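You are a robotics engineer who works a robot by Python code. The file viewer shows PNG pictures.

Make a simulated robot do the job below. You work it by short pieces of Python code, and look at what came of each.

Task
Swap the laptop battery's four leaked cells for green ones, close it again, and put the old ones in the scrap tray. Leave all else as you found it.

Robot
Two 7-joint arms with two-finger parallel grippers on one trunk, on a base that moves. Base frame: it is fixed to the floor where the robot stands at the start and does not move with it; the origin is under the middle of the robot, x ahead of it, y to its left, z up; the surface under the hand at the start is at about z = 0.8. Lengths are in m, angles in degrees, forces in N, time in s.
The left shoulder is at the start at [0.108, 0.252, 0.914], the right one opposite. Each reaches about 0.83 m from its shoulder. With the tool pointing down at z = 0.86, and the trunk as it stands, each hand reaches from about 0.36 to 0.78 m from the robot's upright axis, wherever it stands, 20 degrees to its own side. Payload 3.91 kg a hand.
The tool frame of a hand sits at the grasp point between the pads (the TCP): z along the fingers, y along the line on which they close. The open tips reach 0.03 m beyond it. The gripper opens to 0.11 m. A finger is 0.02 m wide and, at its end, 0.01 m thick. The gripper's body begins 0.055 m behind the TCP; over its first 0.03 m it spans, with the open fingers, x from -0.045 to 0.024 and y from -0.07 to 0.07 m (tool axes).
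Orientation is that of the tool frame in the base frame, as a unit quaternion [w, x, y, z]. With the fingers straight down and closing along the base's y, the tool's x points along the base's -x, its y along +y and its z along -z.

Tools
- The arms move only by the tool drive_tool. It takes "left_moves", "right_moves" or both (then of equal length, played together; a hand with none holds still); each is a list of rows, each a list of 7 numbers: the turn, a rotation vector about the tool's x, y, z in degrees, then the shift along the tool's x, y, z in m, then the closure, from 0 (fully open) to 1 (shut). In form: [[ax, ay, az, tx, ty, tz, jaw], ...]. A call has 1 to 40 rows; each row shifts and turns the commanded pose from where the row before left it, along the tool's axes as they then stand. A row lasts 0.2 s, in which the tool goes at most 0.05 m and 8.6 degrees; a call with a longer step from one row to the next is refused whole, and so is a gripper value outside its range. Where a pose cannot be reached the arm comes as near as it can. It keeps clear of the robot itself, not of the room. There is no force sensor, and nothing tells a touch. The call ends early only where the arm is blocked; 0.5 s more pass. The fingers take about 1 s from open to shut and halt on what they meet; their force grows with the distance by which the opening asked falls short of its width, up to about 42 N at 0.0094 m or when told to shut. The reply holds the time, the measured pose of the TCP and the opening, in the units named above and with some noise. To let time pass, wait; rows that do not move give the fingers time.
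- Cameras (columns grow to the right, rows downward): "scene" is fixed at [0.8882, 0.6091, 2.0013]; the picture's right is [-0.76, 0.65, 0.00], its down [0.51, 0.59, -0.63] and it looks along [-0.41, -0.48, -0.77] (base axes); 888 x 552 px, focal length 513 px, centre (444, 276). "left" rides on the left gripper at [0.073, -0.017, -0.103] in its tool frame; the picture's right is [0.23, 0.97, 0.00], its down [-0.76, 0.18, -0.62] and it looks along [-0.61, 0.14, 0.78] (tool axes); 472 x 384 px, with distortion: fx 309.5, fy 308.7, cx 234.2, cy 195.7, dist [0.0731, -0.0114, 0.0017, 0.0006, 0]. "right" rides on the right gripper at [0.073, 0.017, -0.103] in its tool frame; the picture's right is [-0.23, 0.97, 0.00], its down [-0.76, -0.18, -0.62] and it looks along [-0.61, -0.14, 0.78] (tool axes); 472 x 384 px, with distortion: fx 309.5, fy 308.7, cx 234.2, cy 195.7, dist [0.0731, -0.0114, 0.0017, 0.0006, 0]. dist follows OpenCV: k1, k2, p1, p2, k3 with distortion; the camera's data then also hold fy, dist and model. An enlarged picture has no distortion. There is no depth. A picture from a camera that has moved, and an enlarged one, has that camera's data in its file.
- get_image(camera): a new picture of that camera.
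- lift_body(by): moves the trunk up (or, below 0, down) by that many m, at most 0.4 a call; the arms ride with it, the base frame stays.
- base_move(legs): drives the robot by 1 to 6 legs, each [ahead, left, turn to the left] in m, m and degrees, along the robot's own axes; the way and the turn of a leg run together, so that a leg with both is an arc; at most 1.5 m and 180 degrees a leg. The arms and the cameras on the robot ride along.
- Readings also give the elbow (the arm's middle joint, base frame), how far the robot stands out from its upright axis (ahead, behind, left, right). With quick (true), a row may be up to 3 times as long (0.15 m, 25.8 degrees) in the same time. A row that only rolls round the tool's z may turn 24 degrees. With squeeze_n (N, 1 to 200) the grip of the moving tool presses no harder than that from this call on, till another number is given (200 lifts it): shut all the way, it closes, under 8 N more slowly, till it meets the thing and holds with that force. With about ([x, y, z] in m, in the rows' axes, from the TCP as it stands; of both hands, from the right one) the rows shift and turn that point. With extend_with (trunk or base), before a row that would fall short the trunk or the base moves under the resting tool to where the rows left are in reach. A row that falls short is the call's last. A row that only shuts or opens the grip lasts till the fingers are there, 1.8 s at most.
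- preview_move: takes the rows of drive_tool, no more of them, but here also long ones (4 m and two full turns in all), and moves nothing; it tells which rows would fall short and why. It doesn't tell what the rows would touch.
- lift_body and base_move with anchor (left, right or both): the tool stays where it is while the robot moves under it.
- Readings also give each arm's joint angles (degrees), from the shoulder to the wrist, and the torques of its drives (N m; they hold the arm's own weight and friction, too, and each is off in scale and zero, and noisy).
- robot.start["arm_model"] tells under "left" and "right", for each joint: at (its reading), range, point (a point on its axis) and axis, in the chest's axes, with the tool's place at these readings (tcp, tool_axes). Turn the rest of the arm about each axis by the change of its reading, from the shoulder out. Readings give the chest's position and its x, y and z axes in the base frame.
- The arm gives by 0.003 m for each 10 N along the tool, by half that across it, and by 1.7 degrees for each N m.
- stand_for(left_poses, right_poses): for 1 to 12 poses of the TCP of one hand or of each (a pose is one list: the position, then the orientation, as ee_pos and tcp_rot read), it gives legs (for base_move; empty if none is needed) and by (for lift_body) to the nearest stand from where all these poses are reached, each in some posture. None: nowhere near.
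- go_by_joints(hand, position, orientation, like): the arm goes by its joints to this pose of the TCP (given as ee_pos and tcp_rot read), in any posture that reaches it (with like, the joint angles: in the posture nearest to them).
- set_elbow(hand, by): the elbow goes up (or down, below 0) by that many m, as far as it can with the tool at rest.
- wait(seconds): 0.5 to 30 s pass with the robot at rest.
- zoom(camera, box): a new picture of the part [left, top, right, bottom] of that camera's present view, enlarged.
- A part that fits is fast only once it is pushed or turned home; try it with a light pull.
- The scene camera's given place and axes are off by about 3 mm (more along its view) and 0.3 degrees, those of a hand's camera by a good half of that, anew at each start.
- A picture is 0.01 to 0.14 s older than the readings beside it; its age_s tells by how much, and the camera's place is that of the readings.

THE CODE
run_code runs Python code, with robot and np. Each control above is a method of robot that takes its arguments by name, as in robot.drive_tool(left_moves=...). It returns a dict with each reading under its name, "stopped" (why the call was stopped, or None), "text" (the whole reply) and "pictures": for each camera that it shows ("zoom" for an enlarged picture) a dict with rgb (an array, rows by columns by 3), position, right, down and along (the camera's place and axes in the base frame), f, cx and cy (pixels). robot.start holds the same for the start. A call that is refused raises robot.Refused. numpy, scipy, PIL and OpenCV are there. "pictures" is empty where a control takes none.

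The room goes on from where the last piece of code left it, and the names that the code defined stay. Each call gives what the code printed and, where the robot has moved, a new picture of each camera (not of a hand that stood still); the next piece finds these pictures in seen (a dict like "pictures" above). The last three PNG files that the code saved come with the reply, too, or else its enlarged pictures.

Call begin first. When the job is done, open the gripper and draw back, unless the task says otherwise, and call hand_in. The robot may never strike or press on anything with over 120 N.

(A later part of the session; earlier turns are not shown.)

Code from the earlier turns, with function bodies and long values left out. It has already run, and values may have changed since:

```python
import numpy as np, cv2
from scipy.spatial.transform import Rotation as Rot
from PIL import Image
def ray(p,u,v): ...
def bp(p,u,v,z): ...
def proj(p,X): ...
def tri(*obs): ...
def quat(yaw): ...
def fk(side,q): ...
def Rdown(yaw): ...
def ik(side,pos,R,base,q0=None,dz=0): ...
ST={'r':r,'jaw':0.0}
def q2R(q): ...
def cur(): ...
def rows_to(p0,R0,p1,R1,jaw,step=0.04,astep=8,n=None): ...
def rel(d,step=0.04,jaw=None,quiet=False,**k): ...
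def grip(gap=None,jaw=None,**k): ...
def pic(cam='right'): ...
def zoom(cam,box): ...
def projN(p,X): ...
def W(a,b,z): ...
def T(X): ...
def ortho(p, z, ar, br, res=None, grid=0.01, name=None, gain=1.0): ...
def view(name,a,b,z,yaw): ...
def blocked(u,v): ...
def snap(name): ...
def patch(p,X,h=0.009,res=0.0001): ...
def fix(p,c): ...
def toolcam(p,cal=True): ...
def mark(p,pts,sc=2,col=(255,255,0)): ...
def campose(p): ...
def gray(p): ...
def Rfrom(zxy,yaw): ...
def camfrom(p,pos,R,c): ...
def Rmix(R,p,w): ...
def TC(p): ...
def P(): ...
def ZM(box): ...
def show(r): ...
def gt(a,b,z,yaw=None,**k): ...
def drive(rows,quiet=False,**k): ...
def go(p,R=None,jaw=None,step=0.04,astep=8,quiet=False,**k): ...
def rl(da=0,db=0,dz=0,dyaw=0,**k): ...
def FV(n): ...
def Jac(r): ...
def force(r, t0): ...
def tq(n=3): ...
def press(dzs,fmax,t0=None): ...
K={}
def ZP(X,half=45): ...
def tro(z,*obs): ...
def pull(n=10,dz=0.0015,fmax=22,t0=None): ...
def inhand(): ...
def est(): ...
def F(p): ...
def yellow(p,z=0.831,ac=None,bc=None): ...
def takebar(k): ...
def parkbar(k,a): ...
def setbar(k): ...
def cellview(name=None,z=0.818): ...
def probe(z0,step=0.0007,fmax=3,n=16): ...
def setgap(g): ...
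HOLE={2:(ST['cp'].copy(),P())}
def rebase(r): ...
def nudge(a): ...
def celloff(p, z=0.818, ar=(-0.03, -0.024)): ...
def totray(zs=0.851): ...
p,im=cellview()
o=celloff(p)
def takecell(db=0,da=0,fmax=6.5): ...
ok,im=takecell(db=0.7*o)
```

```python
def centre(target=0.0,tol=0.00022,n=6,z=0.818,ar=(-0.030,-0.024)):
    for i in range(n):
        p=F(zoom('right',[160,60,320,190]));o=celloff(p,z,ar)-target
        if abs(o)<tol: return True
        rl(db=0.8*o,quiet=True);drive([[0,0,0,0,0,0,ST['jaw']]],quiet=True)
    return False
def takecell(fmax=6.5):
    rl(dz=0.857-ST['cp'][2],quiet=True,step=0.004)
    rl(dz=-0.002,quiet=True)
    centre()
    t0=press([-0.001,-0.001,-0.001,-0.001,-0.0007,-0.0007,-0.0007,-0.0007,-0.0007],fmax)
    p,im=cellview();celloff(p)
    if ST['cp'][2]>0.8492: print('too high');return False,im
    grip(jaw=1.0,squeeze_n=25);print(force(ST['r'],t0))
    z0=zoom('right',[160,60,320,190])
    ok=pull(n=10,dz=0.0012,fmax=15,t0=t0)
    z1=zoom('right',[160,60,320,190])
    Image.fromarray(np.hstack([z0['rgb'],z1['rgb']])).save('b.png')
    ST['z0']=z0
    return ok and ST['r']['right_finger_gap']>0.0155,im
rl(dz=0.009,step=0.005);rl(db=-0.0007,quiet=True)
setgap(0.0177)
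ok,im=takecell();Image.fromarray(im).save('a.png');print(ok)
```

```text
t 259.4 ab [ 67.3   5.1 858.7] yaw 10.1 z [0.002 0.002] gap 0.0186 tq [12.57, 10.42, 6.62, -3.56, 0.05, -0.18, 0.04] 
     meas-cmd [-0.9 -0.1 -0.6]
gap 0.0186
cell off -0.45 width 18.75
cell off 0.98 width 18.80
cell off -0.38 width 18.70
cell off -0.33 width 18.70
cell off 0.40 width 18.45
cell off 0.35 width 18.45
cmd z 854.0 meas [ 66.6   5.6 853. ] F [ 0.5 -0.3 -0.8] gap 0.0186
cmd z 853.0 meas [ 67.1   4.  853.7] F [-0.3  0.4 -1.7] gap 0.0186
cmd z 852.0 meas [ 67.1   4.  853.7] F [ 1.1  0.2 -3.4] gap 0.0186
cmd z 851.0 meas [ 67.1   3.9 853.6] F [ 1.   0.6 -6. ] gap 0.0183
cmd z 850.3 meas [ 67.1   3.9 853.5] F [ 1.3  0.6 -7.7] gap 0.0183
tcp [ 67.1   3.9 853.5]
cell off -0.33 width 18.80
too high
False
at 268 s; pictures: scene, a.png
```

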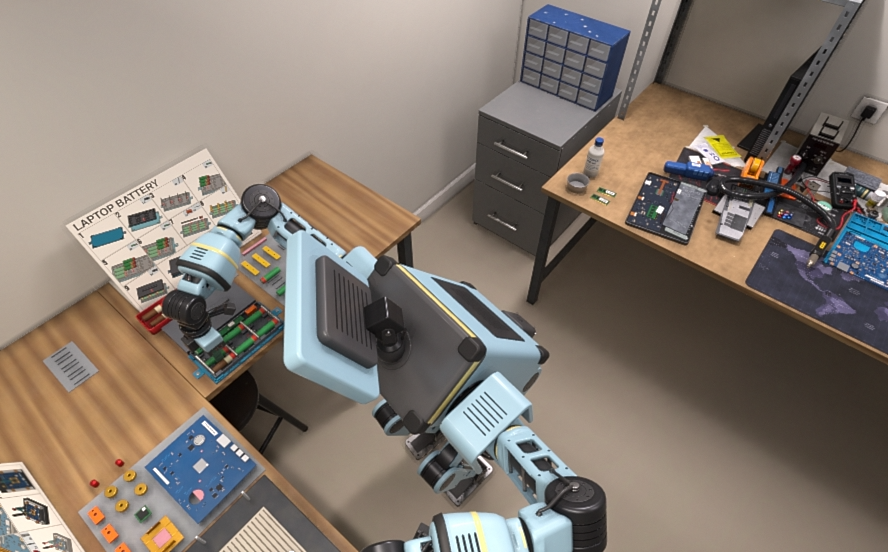

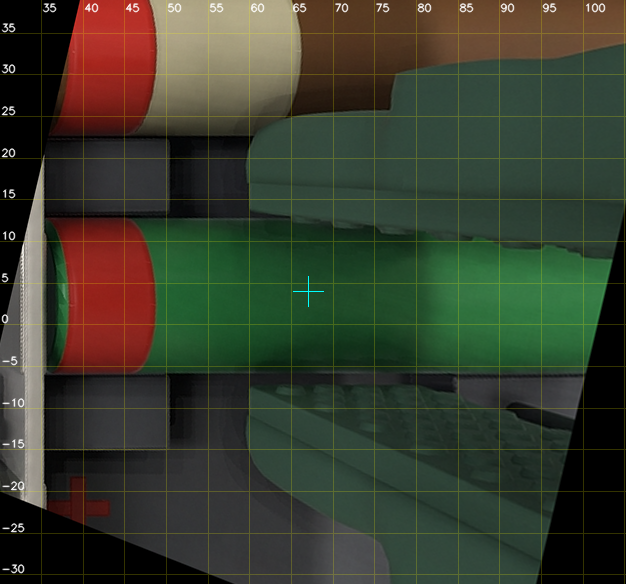

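```python
def setgap2(g,tol=0.00035):
    for i in range(5):
        grip(gap=g+0.008,quiet=True,squeeze_n=200)
        grip(gap=g,quiet=True);drive([[0,0,0,0,0,0,ST['jaw']]]*2,quiet=True);x=ST['r']['right_finger_gap'];print('gap',x)
        if abs(x-g)<=tol: return
rl(dz=0.012,step=0.005)
setgap2(0.0172)
ok,im=takecell();Image.fromarray(im).save('a.png');print(ok)
```

```text
t 269.4 ab [ 67.4   4.6 861.7] yaw 10.1 z [0.002 0.002] gap 0.0185 tq [12.57, 10.24, 6.83, -3.29, 0.01, -0.18, -0.03] 
     meas-cmd [-0.8 -0.4 -0.6]
gap 0.0174
cell off -0.43 width 18.60
cell off -0.43 width 18.70
cell off -0.40 width 18.65
cell off 1.07 width 18.70
cell off -0.38 width 18.70
cell off -0.33 width 18.70
cmd z 854.0 meas [ 68.    4.8 855.1] F [ 0.3 -0.2 -1.3] gap 0.0174
cmd z 853.0 meas [ 67.5   4.  852.7] F [ 0.5 -0.2 -0.9] gap 0.0176
cmd z 852.0 meas [ 68.4   4.1 850.8] F [ 0.1 -0.7 -0.7] gap 0.0176
cmd z 851.0 meas [ 67.7   4.4 851.8] F [-0.2 -0.6 -0.4] gap 0.0176
cmd z 850.3 meas [ 67.6   4.3 851.6] F [-1.6 -2.1 -2.1] gap 0.0177
cmd z 849.6 meas [ 67.4   4.4 851.4] F [-0.4  0.2 -1.6] gap 0.0176
cmd z 848.9 meas [ 67.4   5.2 850.1] F [ 1.7 -1.5 -4. ] gap 0.0177
cmd z 848.2 meas [ 67.6   4.9 848.4] F [-0.4  1.2 -3.6] gap 0.0177
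cmd z 847.5 meas [ 67.5   4.7 848.3] F [ 1.2 -2.  -4. ] gap 0.0176
tcp [ 68.    4.4 847.9]
cell off 0.13 width 18.50
t 282.0 ab [ 67.8   4.9 848.2] yaw 10.2 z [-0.006  0.001] gap 0.0169 tq [10.38, 9.53, 5.11, -3.42, -0.66, 0.01, 0.09] 
     meas-cmd [-0.4  0.6  0.7]
[ 1.4513 -3.0085 -3.7551]
cmd z 848.7 meas [ 67.8   4.9 848.2] F [ 0.7 -2.5 -1.1] gap 0.0169
cmd z 849.9 meas [ 67.8   4.9 848.2] F [-0.6 -0.5  0.3] gap 0.0169
cmd z 851.1 meas [ 67.8   4.9 848.2] F [-1.6 -0.5  3.9] gap 0.0169
cmd z 852.3 meas [ 68.7   4.8 852.1] F [-0.3 -0.2  0.7] gap 0.0169
cmd z 853.5 meas [ 68.8   5.9 853.2] F [-0.7  0.1  2.4] gap 0.0169
True
at 284 s; pictures: scene, b.png, a.png
```

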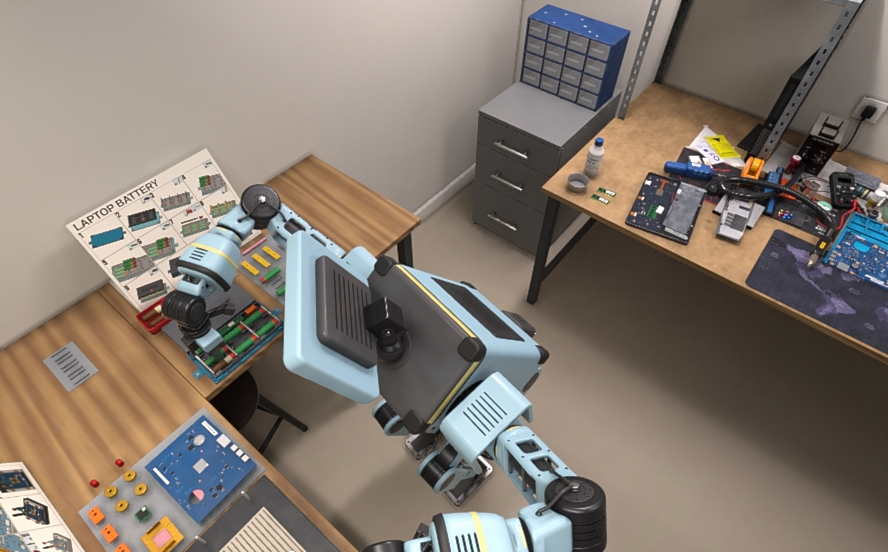

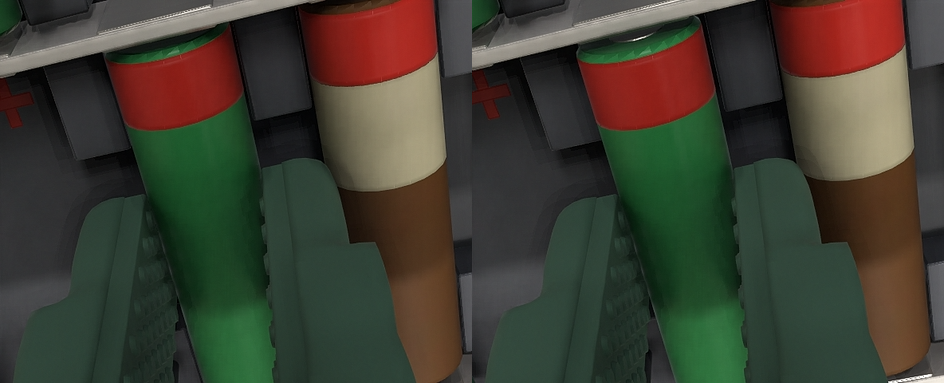

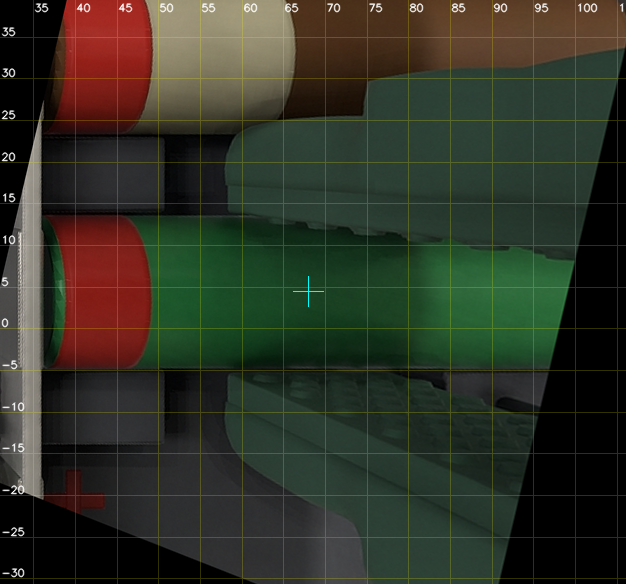

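```python
REFMID=ST['z0']
rl(dz=0.02,step=0.006)
HOLE[5]=(ST['cp'].copy(),P())
rl(dz=0.015,step=0.015)
gt(-0.2035,-0.079,0.888,10,step=0.025)
gt(-0.2035,-0.079,0.865,10,step=0.012)
p=P();ortho(p,0.805,(-0.27,-0.14),(-0.135,-0.02),name='a.png',res=0.00016,grid=0.005);print(p['tcp'],ST['r']['right_joint angles'])
```

```text
t 285.2 ab [ 67.2   3.6 873.7] yaw 10.1 z [-0.006 -0.005] gap 0.0169 tq [12.91, 10.39, 6.69, -3.41, -0.03, -0.1, 0.04] 
     meas-cmd [-1.  -0.7  0.2]
t 285.9 ab [ 67.6   4.9 887.9] yaw 10.1 z [-0.006 -0.005] gap 0.0169 tq [12.55, 10.34, 7.02, -3.59, 0.01, -0.16, 0.01] 
     meas-cmd [-0.6  0.7 -0.6]
t 288.7 ab [-204.1  -77.7  886.8] yaw 10.1 z [-0.002 -0.002] gap 0.0169 tq [-1.61, 5.97, 6.55, -2.8, -0.16, -0.17, 0.11] 
     meas-cmd [-0.6  1.3 -1.2]
t 289.5 ab [-204.8  -78.9  865.4] yaw 10.1 z [-0.004 -0.004] gap 0.0169 tq [-1.0, 6.39, 6.47, -2.28, -0.1, -0.03, 0.06] 
     meas-cmd [-1.3  0.1  0.4]
[-0.2039 -0.079   0.8653] [103.7, 132.9, -48.8, 130.6, 117.0, -93.5, -5.2]
at 289 s; pictures: scene, right, a.png
```

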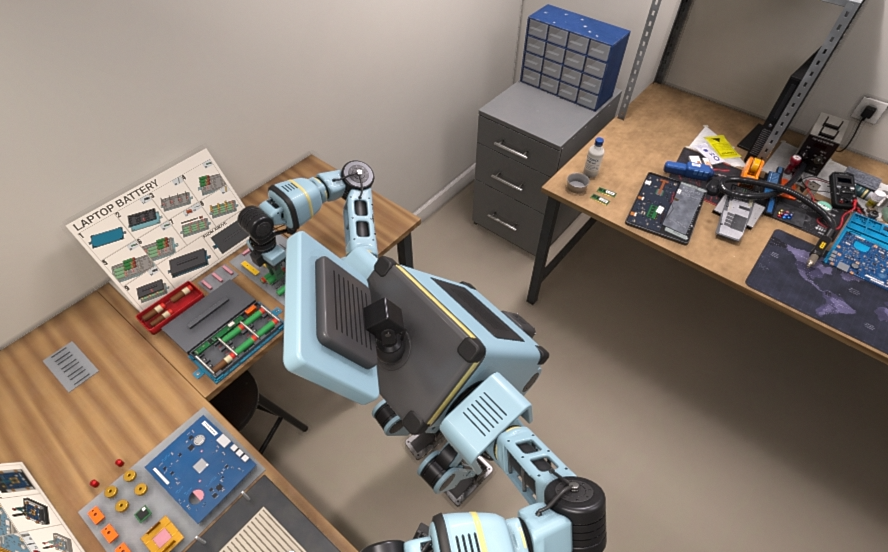

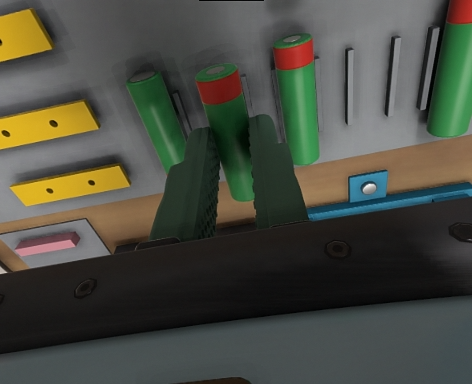

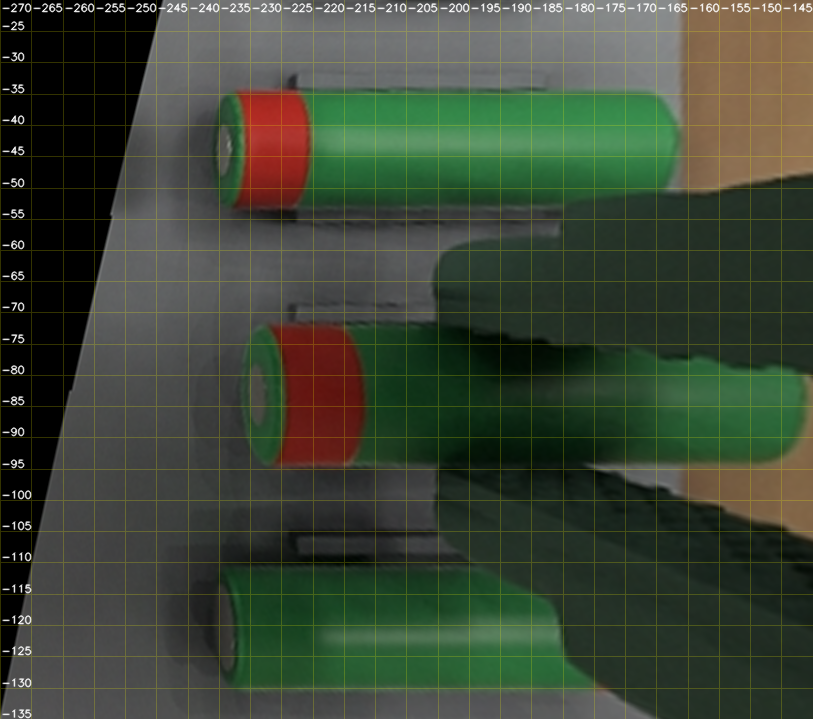

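```python
rl(db=-0.0024,dz=-0.018,step=0.006)
t0=press([-0.002,-0.0015,-0.001,-0.001,-0.001,-0.001,-0.001,-0.001],2.5)
if ST['cp'][2]<0.8435:
    rl(dz=0.0007,quiet=True);PARKC=ST['cp'].copy()
    grip(gap=0.022)
    rl(dz=0.012,step=0.005)
    rl(dz=0.030,step=0.02)
p=P();ortho(p,0.8105,(-0.27,-0.14),(-0.135,-0.02),name='a.png',res=0.00016,grid=0.005);print(p['tcp'],ST['r']['right_joint angles'])
```

```text
t 290.5 ab [-204.5  -79.7  847.7] yaw 10.1 z [-0.004 -0.002] gap 0.0169 tq [-1.06, 6.19, 6.47, -2.08, -0.1, -0.05, 0.1] 
     meas-cmd [-1.   1.7  0.7]
cmd z 845.0 meas [-204.2  -80.1  846.4] F [ 0.1 -0.4 -0.2] gap 0.0169
cmd z 843.5 meas [-204.6  -79.3  843.8] F [ 0.3 -0.3  0.3] gap 0.0169
cmd z 842.5 meas [-203.4  -79.2  843.9] F [ 0.4 -0.3 -0.7] gap 0.0169
cmd z 841.5 meas [-203.9  -79.9  841.9] F [ 0.1 -0.4  0.2] gap 0.0169
cmd z 840.5 meas [-202.6  -80.4  841. ] F [-0.2  0.3 -0.6] gap 0.0169
cmd z 839.5 meas [-202.7  -80.5  841. ] F [ 0.6 -0.9 -5.6] gap 0.0169
t 294.9 ab [-202.7  -80.5  841. ] yaw 10.1 z [-0.004 -0.002] gap 0.022 tq [-1.48, 6.12, 6.44, -2.02, -0.08, -0.09, 0.02] 
     meas-cmd [0.8 0.9 0.8]
t 295.9 ab [-203.9  -79.9  853.3] yaw 10.1 z [-0.004 -0.002] gap 0.022 tq [-1.53, 6.26, 6.09, -2.24, 0.01, -0.1, 0.04] 
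     meas-cmd [-0.4  1.5  1.1]
t 296.8 ab [-204.4  -80.   882. ] yaw 10.1 z [-0.004 -0.002] gap 0.022 tq [-1.34, 5.78, 5.95, -2.66, -0.04, 0.01, 0.09] 
     meas-cmd [-0.9  1.4 -0.2]
[-0.2038 -0.081   0.8823] [103.4, 132.4, -46.0, 128.7, 118.5, -96.0, -5.4]
at 297 s; pictures: scene, right, a.png
```

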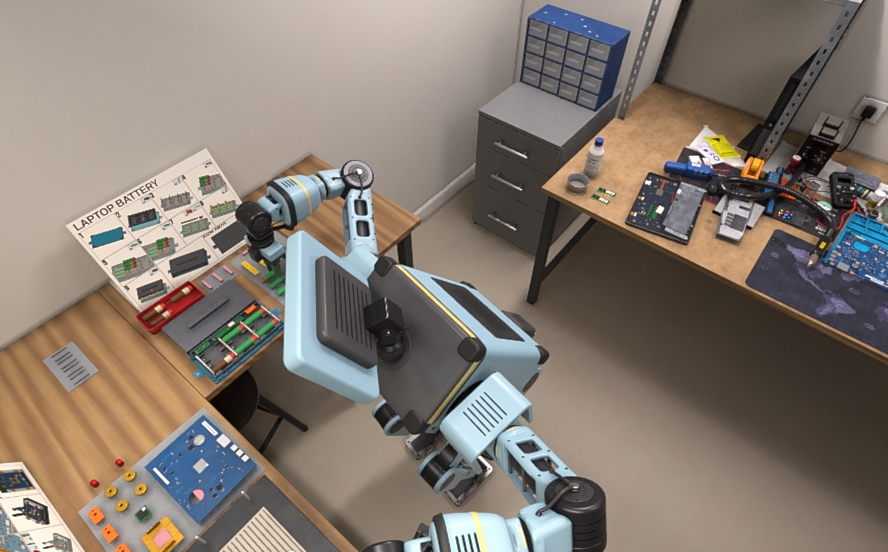

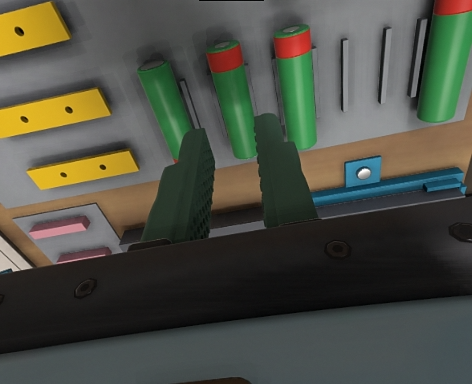

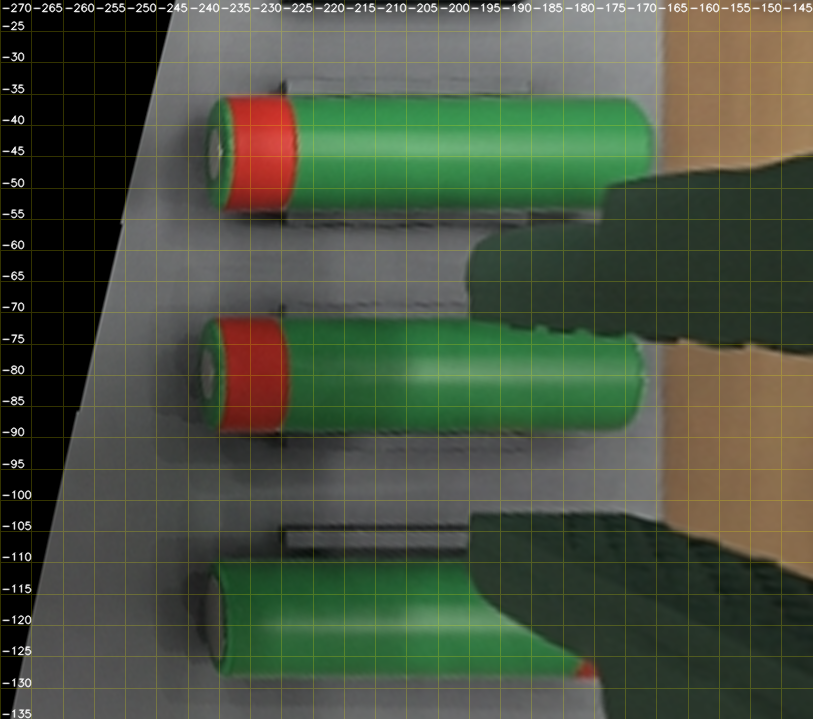

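```python
def Rroll(phi,yaw=10):
    ax=W(1,0,0)-W(0,0,0);return Rot.from_rotvec(ax*np.radians(phi)).as_matrix()@Rdown(yaw)
def cellb(p,a,b,z=0.818):
    q=dict(p);q['tcp']=np.array([a,b,0]);return b+celloff(q,z)
R15=Rroll(15);Cc=W(0.0682,0.0327,0.818)
gt(0.068,0.0,0.89,10,step=0.03)
setgap2(0.021,0.0008)
go(Cc-R15[:,2]*(0.0314+0.03),R15,astep=5)
go(Cc-R15[:,2]*(0.0314+0.010),R15,step=0.008)
def tooly(a,b):
    p=F(zoom('right',[160,60,320,190]));bb=cellb(p,a,b);pos,R=est();d=R.T@(W(a,bb,0.818)-pos);print('cell in tool',np.round(d*1000,2));return d,p
d,p=tooly(0.0682,0.0327)
Image.fromarray(p['rgb']).save('a.png')
```

```text
t 299.4 ab [ 67.8   0.6 890.3] yaw 10.1 z [-0.004 -0.002] gap 0.022 tq [12.36, 9.8, 6.46, -3.31, -0.14, 0.0, 0.13] 
     meas-cmd [-0.2  0.6  0.3]
gap 0.021
t 302.2 ab [ 68.6  16.3 878.2] yaw 10.2 z [-0.043  0.257] gap 0.021 tq [11.65, 10.47, 7.02, -2.7, 0.32, 0.07, 0.0] 
     meas-cmd [ 0.4 -0.5  0.9]
t 303.2 ab [ 67.5  21.6 859.5] yaw 10.2 z [-0.045  0.257] gap 0.021 tq [12.39, 11.23, 7.25, -2.63, 0.24, 0.0, 0.06] 
     meas-cmd [-0.7 -0.4  1.5]
cell off 0.27 width 18.60
cell in tool [-0.2   0.12 42.13]
at 303 s; pictures: scene, right, a.png
```

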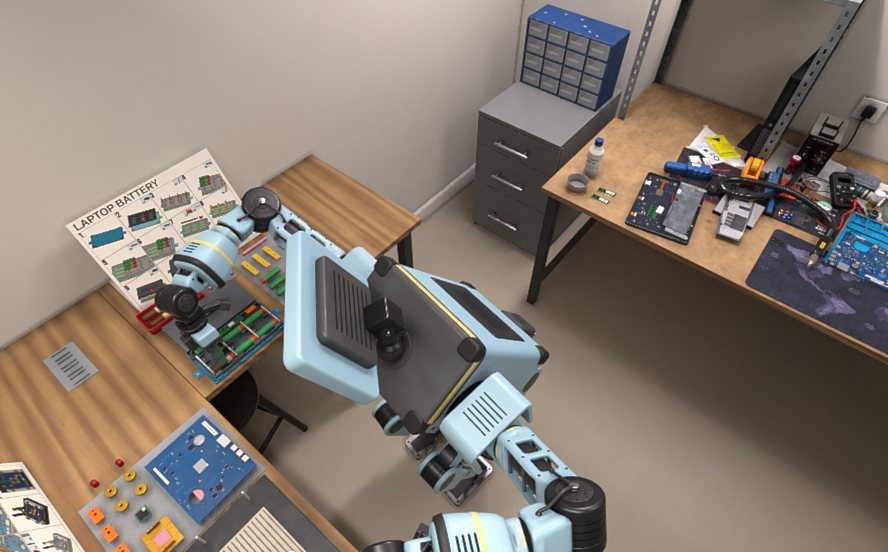

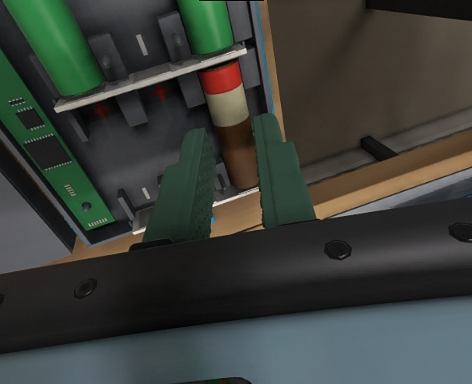

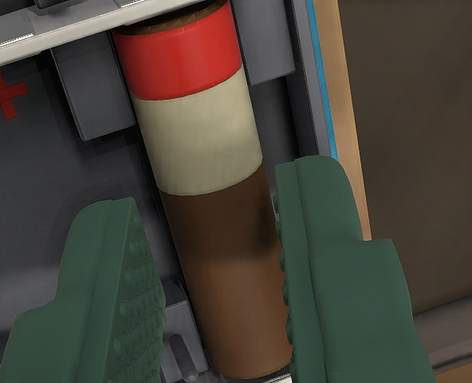

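```python
t0=tq()
for h in (0.006,0.004,0.0025,0.0015,0.0005,-0.0005,-0.0012):
    r=go(Cc-R15[:,2]*(0.0314+h),R15,step=0.004,quiet=True);f=force(r,t0);print(h,np.round(T(cur()[0])*1000,1),np.round(f,1),r['right_finger_gap'])
    if f[2]<-2.5: break
d,p=tooly(0.0682,0.0327)
if h<=0.0005:
    grip(jaw=1.0,squeeze_n=25);print(force(ST['r'],t0))
    z0=zoom('right',[160,60,320,190])
    ok=pull(n=10,dz=0.0012,fmax=15,t0=t0)
    z1=zoom('right',[160,60,320,190])
    Image.fromarray(np.hstack([z0['rgb'],z1['rgb']])).save('b.png')
```

```text
0.006 [ 68.7  22.7 854.9] [ 0.3  0.  -0.6] 0.021
0.004 [ 67.5  25.1 852.9] [ 0.2  0.2 -1.1] 0.021
0.0025 [ 67.6  24.1 851.5] [-0.  -0.1  0.1] 0.021
0.0015 [ 68.1  23.8 850.3] [ 0.5  0.4 -1.8] 0.021
0.0005 [ 67.5  24.8 849.1] [ 0.5  0.3 -1.5] 0.021
-0.0005 [ 68.5  24.6 848.2] [ 0.1  0.  -0.8] 0.021
-0.0012 [ 68.1  24.1 848.1] [ 0.2  0.3 -2. ] 0.021
cell off 0.22 width 18.60
cell in tool [ 0.05  0.25 30.78]
t 307.8 ab [ 67.7  26.  847.5] yaw 10.1 z [-0.046  0.255] gap 0.017 tq [12.54, 9.89, 7.0, -2.42, 0.05, 0.07, 0.18] 
     meas-cmd [-0.5  1.2  0.3]
[ 0.5609 -0.5628 -0.6074]
cmd z 848.4 meas [ 67.6  25.9 847.5] F [ 1.4 -2.8  2.2] gap 0.0168
cmd z 849.6 meas [ 67.7  26.5 851.4] F [-0.4  0.6 -0.1] gap 0.0168
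cmd z 850.8 meas [ 67.7  25.3 851.8] F [-0.5  0.1  0.6] gap 0.0168
cmd z 852.0 meas [ 67.4  25.9 852.5] F [-0.4  0.2  0.7] gap 0.0168
at 310 s; pictures: scene, right, b.png
```

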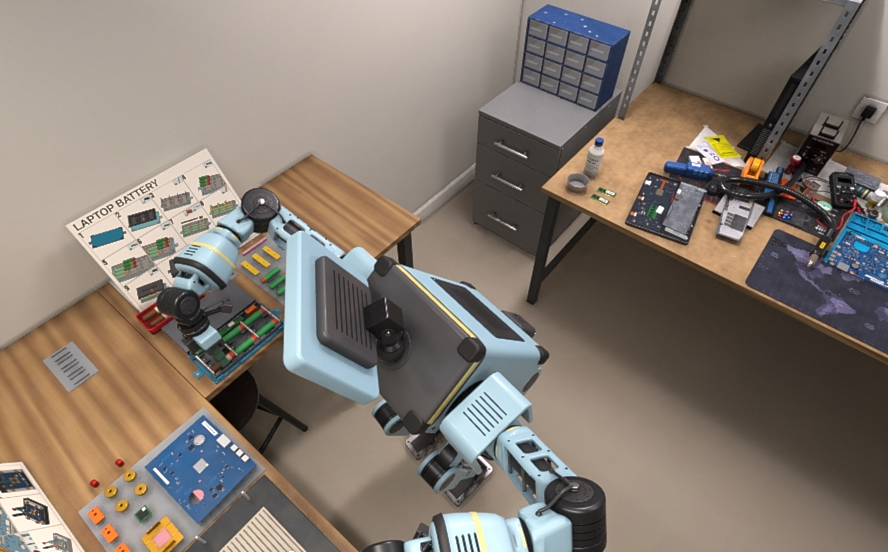

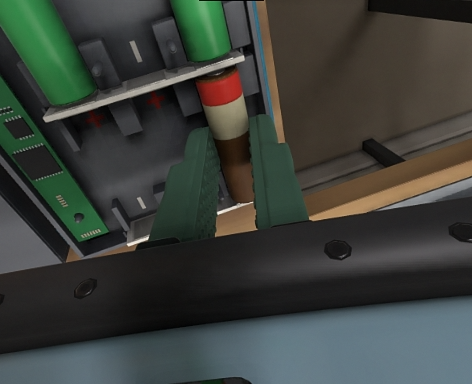

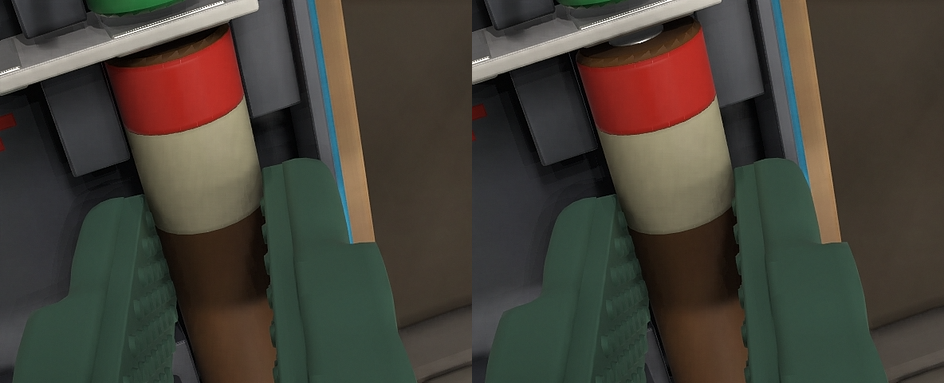

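```python
REFROLL=z0
rl(dz=0.02,step=0.006)
rl(dz=0.015,step=0.015)
gt(0.068,0.02,0.892,10,astep=5)
gt(0.009,-0.2265,0.885,10,step=0.025)
gt(0.009,-0.2265,0.868,10,step=0.012)
p=P();ortho(p,0.827,(-0.05,0.15),(-0.30,-0.18),name='b.png',res=0.0003);
```

```text
t 310.8 ab [ 67.9  23.4 872.2] yaw 10.0 z [-0.048  0.253] gap 0.0168 tq [12.62, 10.96, 7.48, -3.19, 0.3, -0.03, 0.0] 
     meas-cmd [-0.3 -1.5  0.2]
t 311.5 ab [ 66.8  24.4 885.9] yaw 10.0 z [-0.048  0.253] gap 0.0168 tq [12.52, 10.7, 7.05, -3.58, 0.36, -0.06, 0.06] 
     meas-cmd [-1.4 -0.5 -1.1]
t 312.7 ab [ 69.7  19.4 891.8] yaw 9.9 z [0.004 0.002] gap 0.0168 tq [12.01, 9.9, 6.78, -3.85, 0.06, -0.09, 0.09] 
     meas-cmd [ 1.7 -0.6 -0.2]
t 315.4 ab [   7.9 -226.5  884.7] yaw 10.0 z [0.002 0.002] gap 0.0168 tq [10.94, 17.43, 7.02, -1.48, -0.1, -0.04, 0.09] 
     meas-cmd [-1.1 -0.  -0.3]
t 316.3 ab [   9.  -226.5  869.3] yaw 10.0 z [0.004 0.002] gap 0.0168 tq [10.36, 17.26, 7.48, -1.98, -0.05, -0.13, 0.06] 
     meas-cmd [ 0.  -0.   1.3]
at 316 s; pictures: scene, right, b.png
```

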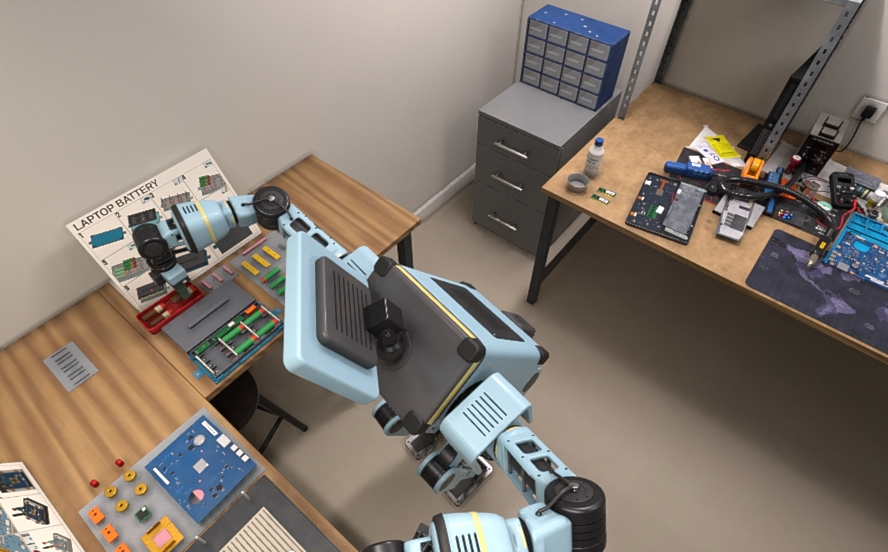

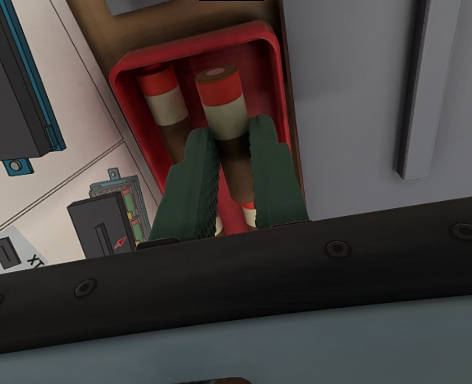

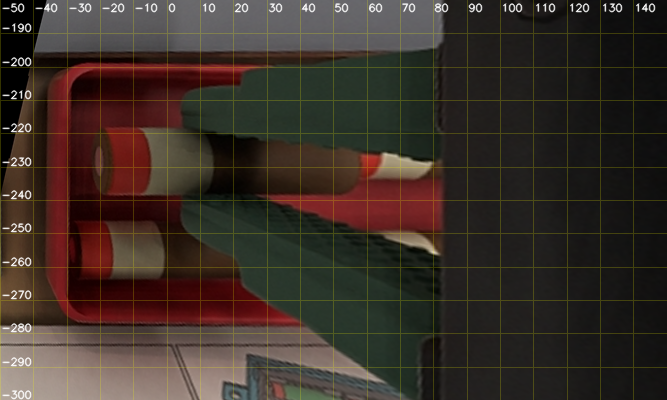

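```python
print(totray(0.850))
gt(0.02,-0.225,0.91,10,jaw=0.3)
p=P();ortho(p,0.812,(-0.05,0.15),(-0.30,-0.18),name='a.png',res=0.00025);
tg=[((-0.203,0.030,0.84),10),((-0.203,-0.045,0.84),10),((-0.203,-0.118,0.84),-170),((-0.283,-0.045,0.84),10),((-0.283,-0.045,0.89),10),((-0.265,-0.189,0.833),10),((0.068,0.032,0.85),10),((0.068,-0.024,0.85),10),((0.09,0.004,0.89),10)]
for base in [(0.30,0.10,0),(0.27,0.10,0),(0.30,0.13,0),(0.30,0.13,-5)]:
    print(base)
    for p,y in tg:
        q0=np.array([70,125,-25,110,118,-90,0 if y==10 else 165.])
        q,e=ik('right',W(*p),Rdown(y),base,q0); print('  ',p,y,np.round(q),round(e,2))
```

```text
t 317.4 ab [   7.2 -226.1  850.7] yaw 9.9 z [0.002 0.002] gap 0.0168 tq [10.0, 16.48, 7.17, -2.11, -0.06, -0.01, -0.01] 
     meas-cmd [-1.8  0.4  0.7]
cmd z 848.0 meas [   7.7 -225.4  848.9] F [ 0.4 -0.4  0.1] gap 0.0168
cmd z 846.5 meas [   8.5 -227.   847.7] F [ 0.1 -0.5 -0.3] gap 0.0168
cmd z 845.0 meas [   8.5 -227.5  846.4] F [ 0.3 -0.6 -0.5] gap 0.0168
cmd z 844.0 meas [   8.1 -226.4  845.7] F [ 0.3 -0.5 -0.8] gap 0.0168
cmd z 843.0 meas [   8.2 -227.3  844.2] F [ 0.1 -0.6 -0.5] gap 0.0168
cmd z 842.0 meas [   8.6 -227.3  842.9] F [ 0.4 -0.5 -0.7] gap 0.0168
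cmd z 841.0 meas [   8.6 -227.2  842.9] F [0.  0.2 0.5] gap 0.0168
cmd z 840.0 meas [   8.6 -227.3  842.7] F [ 0.6 -0.3 -2.4] gap 0.0168
t 322.9 ab [   8.5 -227.3  842.7] yaw 10.0 z [-0.     0.002] gap 0.0212 tq [10.14, 16.63, 7.27, -1.71, -0.09, -0.11, 0.02] 
     meas-cmd [-0.5 -0.8  2. ]
t 324.0 ab [   8.4 -226.6  853.9] yaw 10.1 z [-0.     0.002] gap 0.0211 tq [11.13, 17.06, 7.65, -2.07, 0.03, -0.14, 0.09] 
     meas-cmd [-0.6 -0.1  1.2]
t 324.8 ab [   8.2 -226.9  883.2] yaw 10.0 z [-0.     0.002] gap 0.0211 tq [10.87, 16.59, 6.7, -1.65, -0.04, -0.12, 0.03] 
     meas-cmd [-0.8 -0.4  0.5]
True
t 325.6 ab [  18.7 -224.9  911.1] yaw 10.1 z [-0.     0.002] gap 0.0769 tq [11.64, 15.16, 6.57, -2.33, -0.08, -0.02, 0.06] 
     meas-cmd [-1.3  0.1  1.1]
(0.3, 0.1, 0)
   (-0.203, 0.03, 0.84) 10 [ 75. 125. -26. 136. 120. -78.  15.] 0.0
   (-0.203, -0.045, 0.84) 10 [ 77. 125. -34. 125. 117. -80.   2.] 0.0
   (-0.203, -0.118, 0.84) -170 [ 73. 124. -38. 111. 116. -80. 169.] 0.0
   (-0.283, -0.045, 0.84) 10 [ 90. 138. -50. 131. 118. -78.  -9.] 0.0
   (-0.283, -0.045, 0.89) 10 [ 92. 138. -42. 127. 123. -88.  -9.] 0.0
   (-0.265, -0.189, 0.833) 10 [ 81. 126. -51. 101. 115. -81. -27.] 0.0
   (0.068, 0.032, 0.85) 10 [  5. 143.  23.  87. 134. -72.   7.] 0.0
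   (0.068, -0.024, 0.85) 10 [  2. 139.  23.  80. 132. -75.   0.] 0.0
   (0.09, 0.004, 0.89) 10 [  1. 143.  28.  74. 135. -81.   1.] 0.0
(0.27, 0.1, 0)
   (-0.203, 0.03, 0.84) 10 [ 66. 121. -18. 132. 118. -79.  17.] 0.0
   (-0.203, -0.045, 0.84) 10 [ 70. 120. -27. 121. 115. -82.   4.] 0.0
   (-0.203, -0.118, 0.84) -170 [ 63. 123. -30. 107. 118. -78. 169.] 0.0
   (-0.283, -0.045, 0.84) 10 [ 85. 133. -45. 128. 118. -79.  -6.] 0.0
   (-0.283, -0.045, 0.89) 10 [ 87. 133. -37. 124. 123. -87.  -6.] 0.0
   (-0.265, -0.189, 0.833) 10 [ 77. 122. -45.  98. 114. -82. -25.] 0.0
   (0.068, 0.032, 0.85) 10 [ -3. 143.  31.  79. 131. -76.   7.] 0.0
   (0.068, -0.024, 0.85) 10 [ -3. 143.  24.  70. 136. -77.  -4.] 0.0
   (0.09, 0.004, 0.89) 10 [ -7. 144.  37.  64. 130. -86.   0.] 0.0
(0.3, 0.13, 0)
   (-0.203, 0.03, 0.84) 10 [ 77. 126. -31. 133. 119. -79.   9.] 0.0
   (-0.203, -0.045, 0.84) 10 [ 77. 125. -38. 120. 116. -80.  -4.] 0.0
   (-0.203, -0.118, 0.84) -170 [ 73. 123. -39. 106. 116. -81. 164.] 0.0
   (-0.283, -0.045, 0.84) 10 [ 90. 137. -52. 126. 118. -79. -14.] 0.0
   (-0.283, -0.045, 0.89) 10 [ 91. 137. -44. 122. 122. -88. -14.] 0.0
   (-0.265, -0.189, 0.833) 10 [ 80. 124. -51.  94. 115. -82. -32.] 0.0
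   (0.068, 0.032, 0.85) 10 [  5. 140.  22.  85. 133. -73.   4.] 0.0
   (0.068, -0.024, 0.85) 10 [  1. 136.  24.  76. 130. -78.  -3.] 0.0
   (0.09, 0.004, 0.89) 10 [ -0. 140.  29.  71. 132. -83.  -1.] 0.0
(0.3, 0.13, -5)
   (-0.203, 0.03, 0.84) 10 [ 64. 120. -16. 131. 117. -80.  13.] 0.0
   (-0.203, -0.045, 0.84) 10 [ 67. 117. -23. 118. 114. -84.   0.] 0.0
   (-0.203, -0.118, 0.84) -170 [ 62. 116. -24. 104. 114. -84. 168.] 0.0
   (-0.283, -0.045, 0.84) 10 [ 83. 130. -43. 126. 117. -80. -10.] 0.0
   (-0.283, -0.045, 0.89) 10 [ 84. 130. -35. 121. 122. -88. -10.] 0.0
   (-0.265, -0.189, 0.833) 10 [ 72. 117. -39.  94. 113. -85. -28.] 0.0
   (0.068, 0.032, 0.85) 10 [ -4. 144.  33.  79. 131. -76.   5.] 0.0
   (0.068, -0.024, 0.85) 10 [ -5. 144.  28.  70. 134. -77.  -6.] 0.0
   (0.09, 0.004, 0.89) 10 [-10. 144.  44.  64. 126. -88.  -0.] 0.0
at 326 s; pictures: scene, right, a.png
```

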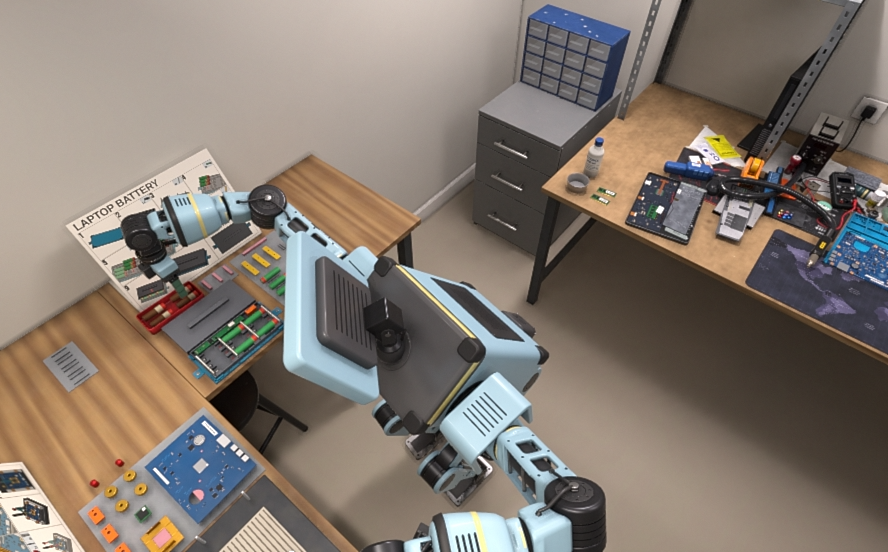

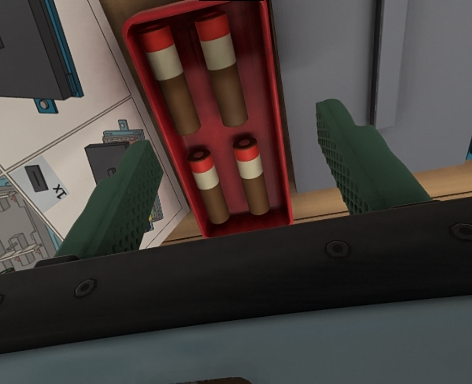

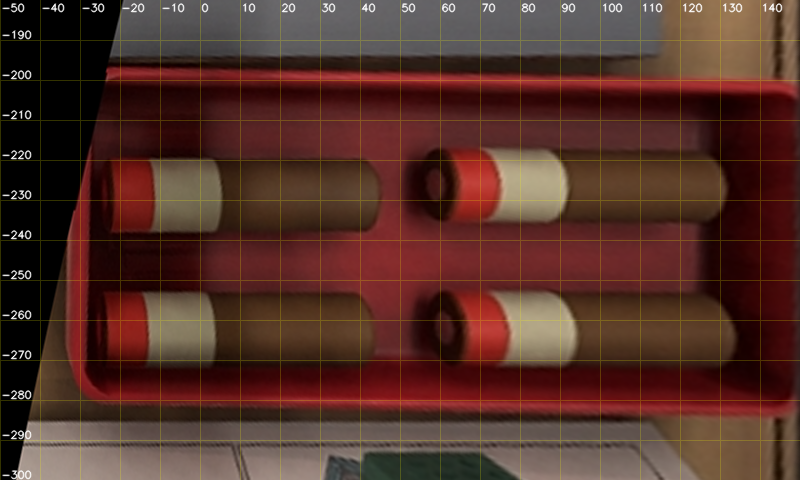

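```python
gt(0.05,-0.05,0.90,10)
r=robot.base_move(legs=[[0.315-0.3976,0.135-0.0772,0]]);rebase(r)
LOG=[]
def lg(): LOG.append(T(cur()[0])-T(ST['cp']))
gt(0.0,0.004,0.89,10);lg()
p=P();K['g']=p;ortho(p,0.818,(-0.045,0.11),(-0.05,0.06),name='a.png',grid=0.005)
gt(-0.1,0.0,0.89,10);lg()
gt(-0.203,-0.01,0.89,10);lg()
gt(-0.25,-0.02,0.90,10);lg()
p=P();ortho(p,0.8105,(-0.33,-0.15),(-0.135,0.06),name='b.png',res=0.0002);print(ST['r']['right_joint angles']);print(np.mean(LOG,0))
```

```text
t 327.1 ab [ 48.3 -50.1 899.2] yaw 10.0 z [-0.002 -0.002] gap 0.0769 tq [11.57, 11.42, 6.92, -3.27, 0.05, -0.17, 0.03] 
     meas-cmd [-1.7 -0.1 -0.8]
t 328.5 ab [-22.2  20.5 900.9] yaw 10.1 z [-0.002 -0.   ] gap 0.0769 tq [11.1, 11.82, 6.78, -2.68, -0.03, -0.01, 0.12] 
[0.3137, 0.1363, -0.2] [25.5, 123.0, 21.5, 101.3, 121.7, -87.3, 11.0] [0.528, 0.324, 0.583, 0.603]
t 329.8 ab [  1.5   4.  890.3] yaw 10.1 z [-0.002 -0.   ] gap 0.0769 tq [11.67, 12.04, 6.92, -3.25, 0.05, -0.13, 0.01] 
     meas-cmd [ 1.5 -0.   0.3]
t 331.0 ab [-98.5   2.7 889.9] yaw 10.1 z [-0.002 -0.   ] gap 0.0769 tq [7.7, 14.3, 7.13, -2.17, 0.04, -0.03, 0.03] 
     meas-cmd [ 1.5  2.7 -0.1]
t 332.9 ab [-201.6   -8.8  890.3] yaw 10.1 z [-0.002 -0.   ] gap 0.0769 tq [2.02, 8.92, 6.91, -2.69, 0.0, -0.19, 0.0] 
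     meas-cmd [1.4 1.2 0.3]
t 333.8 ab [-248.   -18.5  900.2] yaw 10.0 z [-0.002 -0.   ] gap 0.0769 tq [-0.27, 7.1, 6.72, -2.72, -0.08, -0.14, 0.09] 
     meas-cmd [2.  1.5 0.2]
[99.2, 126.9, -39.4, 123.6, 119.0, -99.0, -2.9]
[0.0016 0.0013 0.0002]
at 334 s; pictures: scene, right, left, a.png, b.png
```

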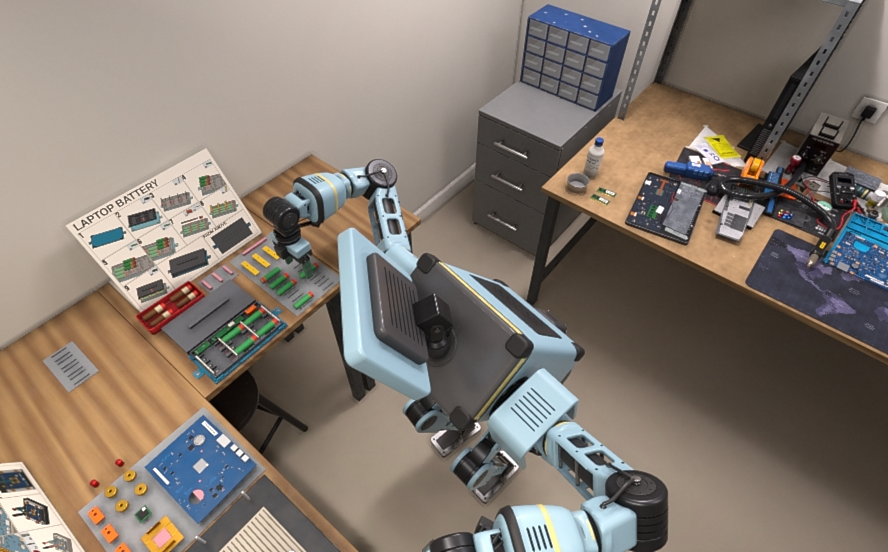

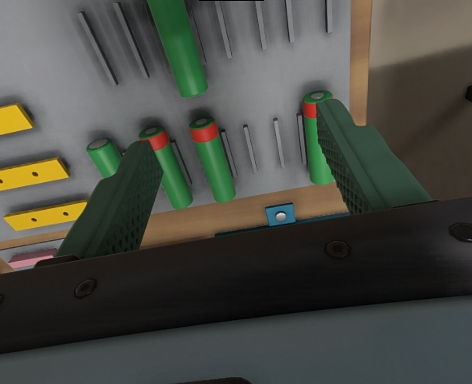

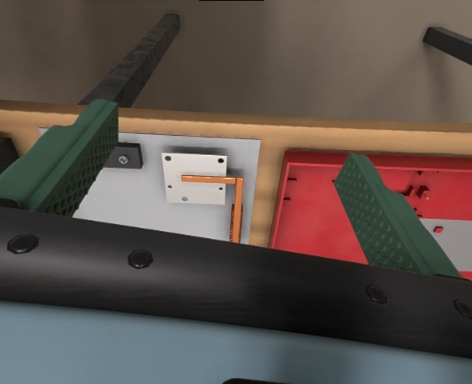

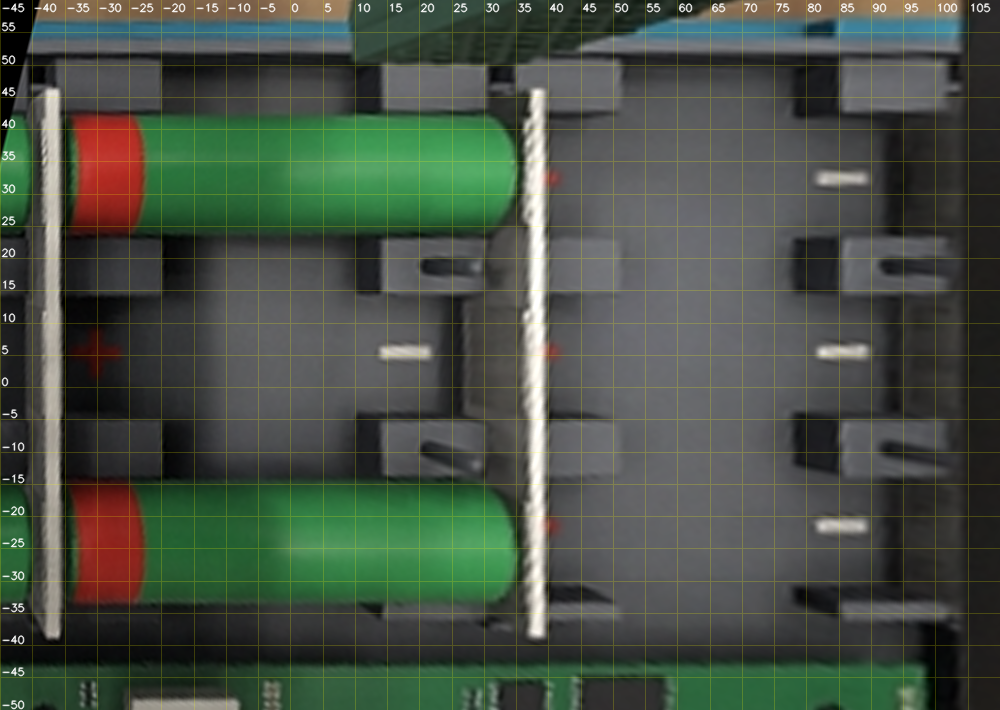

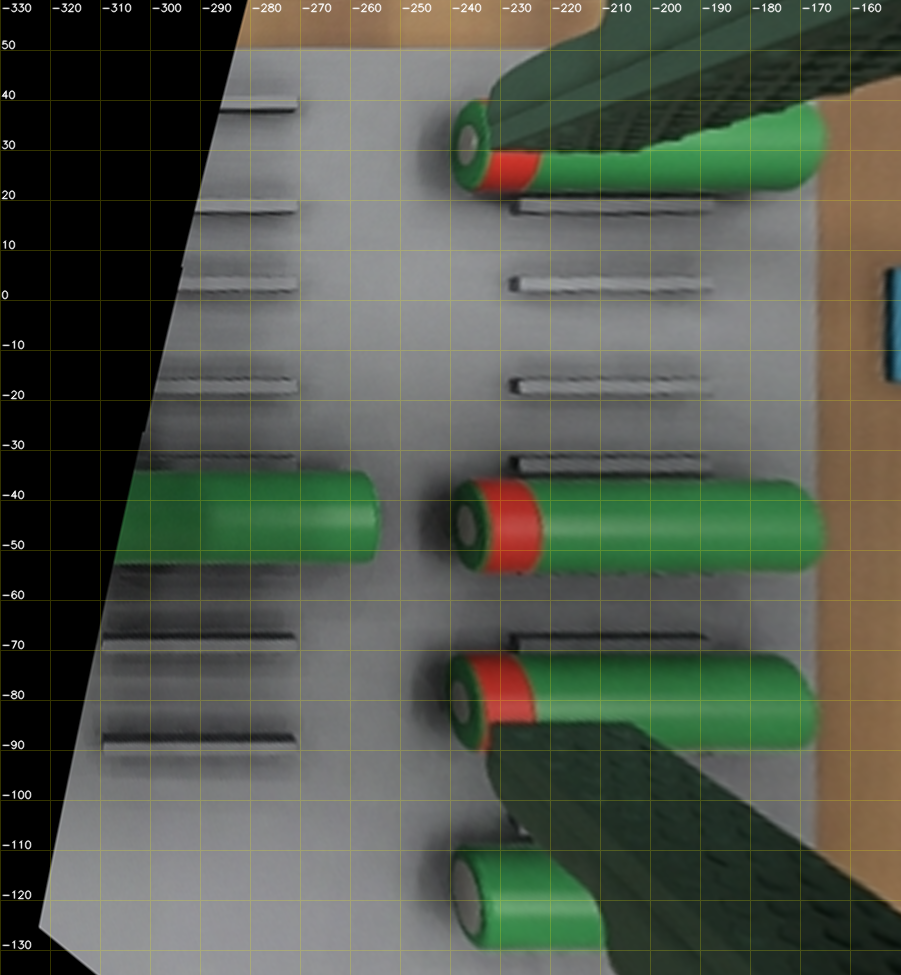

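```python
ST['cp']=ST['cp']+W(0.0009,0.0008,0.0001)-W(0,0,0)
def prof(p,b,z,a0,a1,w=0.001,res=0.00005):
    im=ortho(p,z,(a0,a1),(b-w,b+w),res=res,grid=None).astype(float).mean(0);return a0+np.arange(len(im))*res,im
def band(p,b,ztop,a0,sign=1):
    # red/green boundary on the top line of a cell; a0 = expected place
    a,im=prof(p,b,ztop,a0-0.005,a0+0.005);s=(im[:,0]-im[:,1])/(im.sum(1)+30);d=np.gradient(cv2.GaussianBlur(s[None],(0,0),3)[0])*sign
    return a[np.argmin(d)]
def plate(p,b,a0,z=0.8265):
    a,im=prof(p,b,z,a0-0.004,a0+0.005);s=im.min(1);d=np.gradient(cv2.GaussianBlur(s[None],(0,0),3)[0]);return a[np.argmin(d)]
for k,cols in (('e',(-0.003,)),('f',(0.068,)),('g',(-0.003,))):
    p=K[k]
    for c in cols:
        print(k,[round(band(p,b,0.827,c-0.022)*1000,2) for b in (-0.024,0.0044,0.0328)],[round(plate(p,b,c-0.0345)*1000,2) for b in (-0.0098,0.0186)])
def hovermat(a,b,yaw=10):
    gt(a,b,0.885,yaw,step=0.03)
    setgap2(0.0235,0.001)
    gt(a,b,0.862,yaw,step=0.012);gt(a,b,0.853,yaw,step=0.005)
hovermat(-0.2035,-0.0445)
p,im=cellview('a.png',z=0.8105);o=celloff(p,0.8105);t=p['tcp'];print('band rel',(band(p,t[1]+o,0.8197,t[0]-0.022)-t[0])*1000)
```

```text
e [np.float64(-24.7), np.float64(-24.75), np.float64(-24.75)] [np.float64(-36.85), np.float64(-36.85)]
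f [np.float64(45.45), np.float64(45.5), np.float64(45.6)] [np.float64(33.3), np.float64(33.4)]
g [np.float64(-25.15), np.float64(-28.6), np.float64(-25.2)] [np.float64(-37.4), np.float64(-37.4)]
t 334.7 ab [-203.4  -42.8  884.7] yaw 10.0 z [-0.002 -0.   ] gap 0.0769 tq [2.64, 9.94, 6.74, -2.0, -0.12, 0.02, 0.03] 
     meas-cmd [ 0.1  1.7 -0.3]
gap 0.0234
t 337.3 ab [-203.1  -43.8  861.9] yaw 10.0 z [-0.002 -0.   ] gap 0.0234 tq [3.0, 9.78, 7.26, -1.9, -0.07, -0.01, 0.0] 
     meas-cmd [ 0.4  0.7 -0.1]
t 338.1 ab [-202.6  -43.7  853.6] yaw 10.0 z [-0.002 -0.002] gap 0.0234 tq [2.88, 9.91, 6.9, -1.77, -0.03, 0.04, 0.15] 
     meas-cmd [0.9 0.8 0.6]
tcp [-203.2  -44.3  853.4]
cell off 0.35 width 18.25
band rel -21.999999999999993
at 338 s; pictures: scene, right, a.png
```

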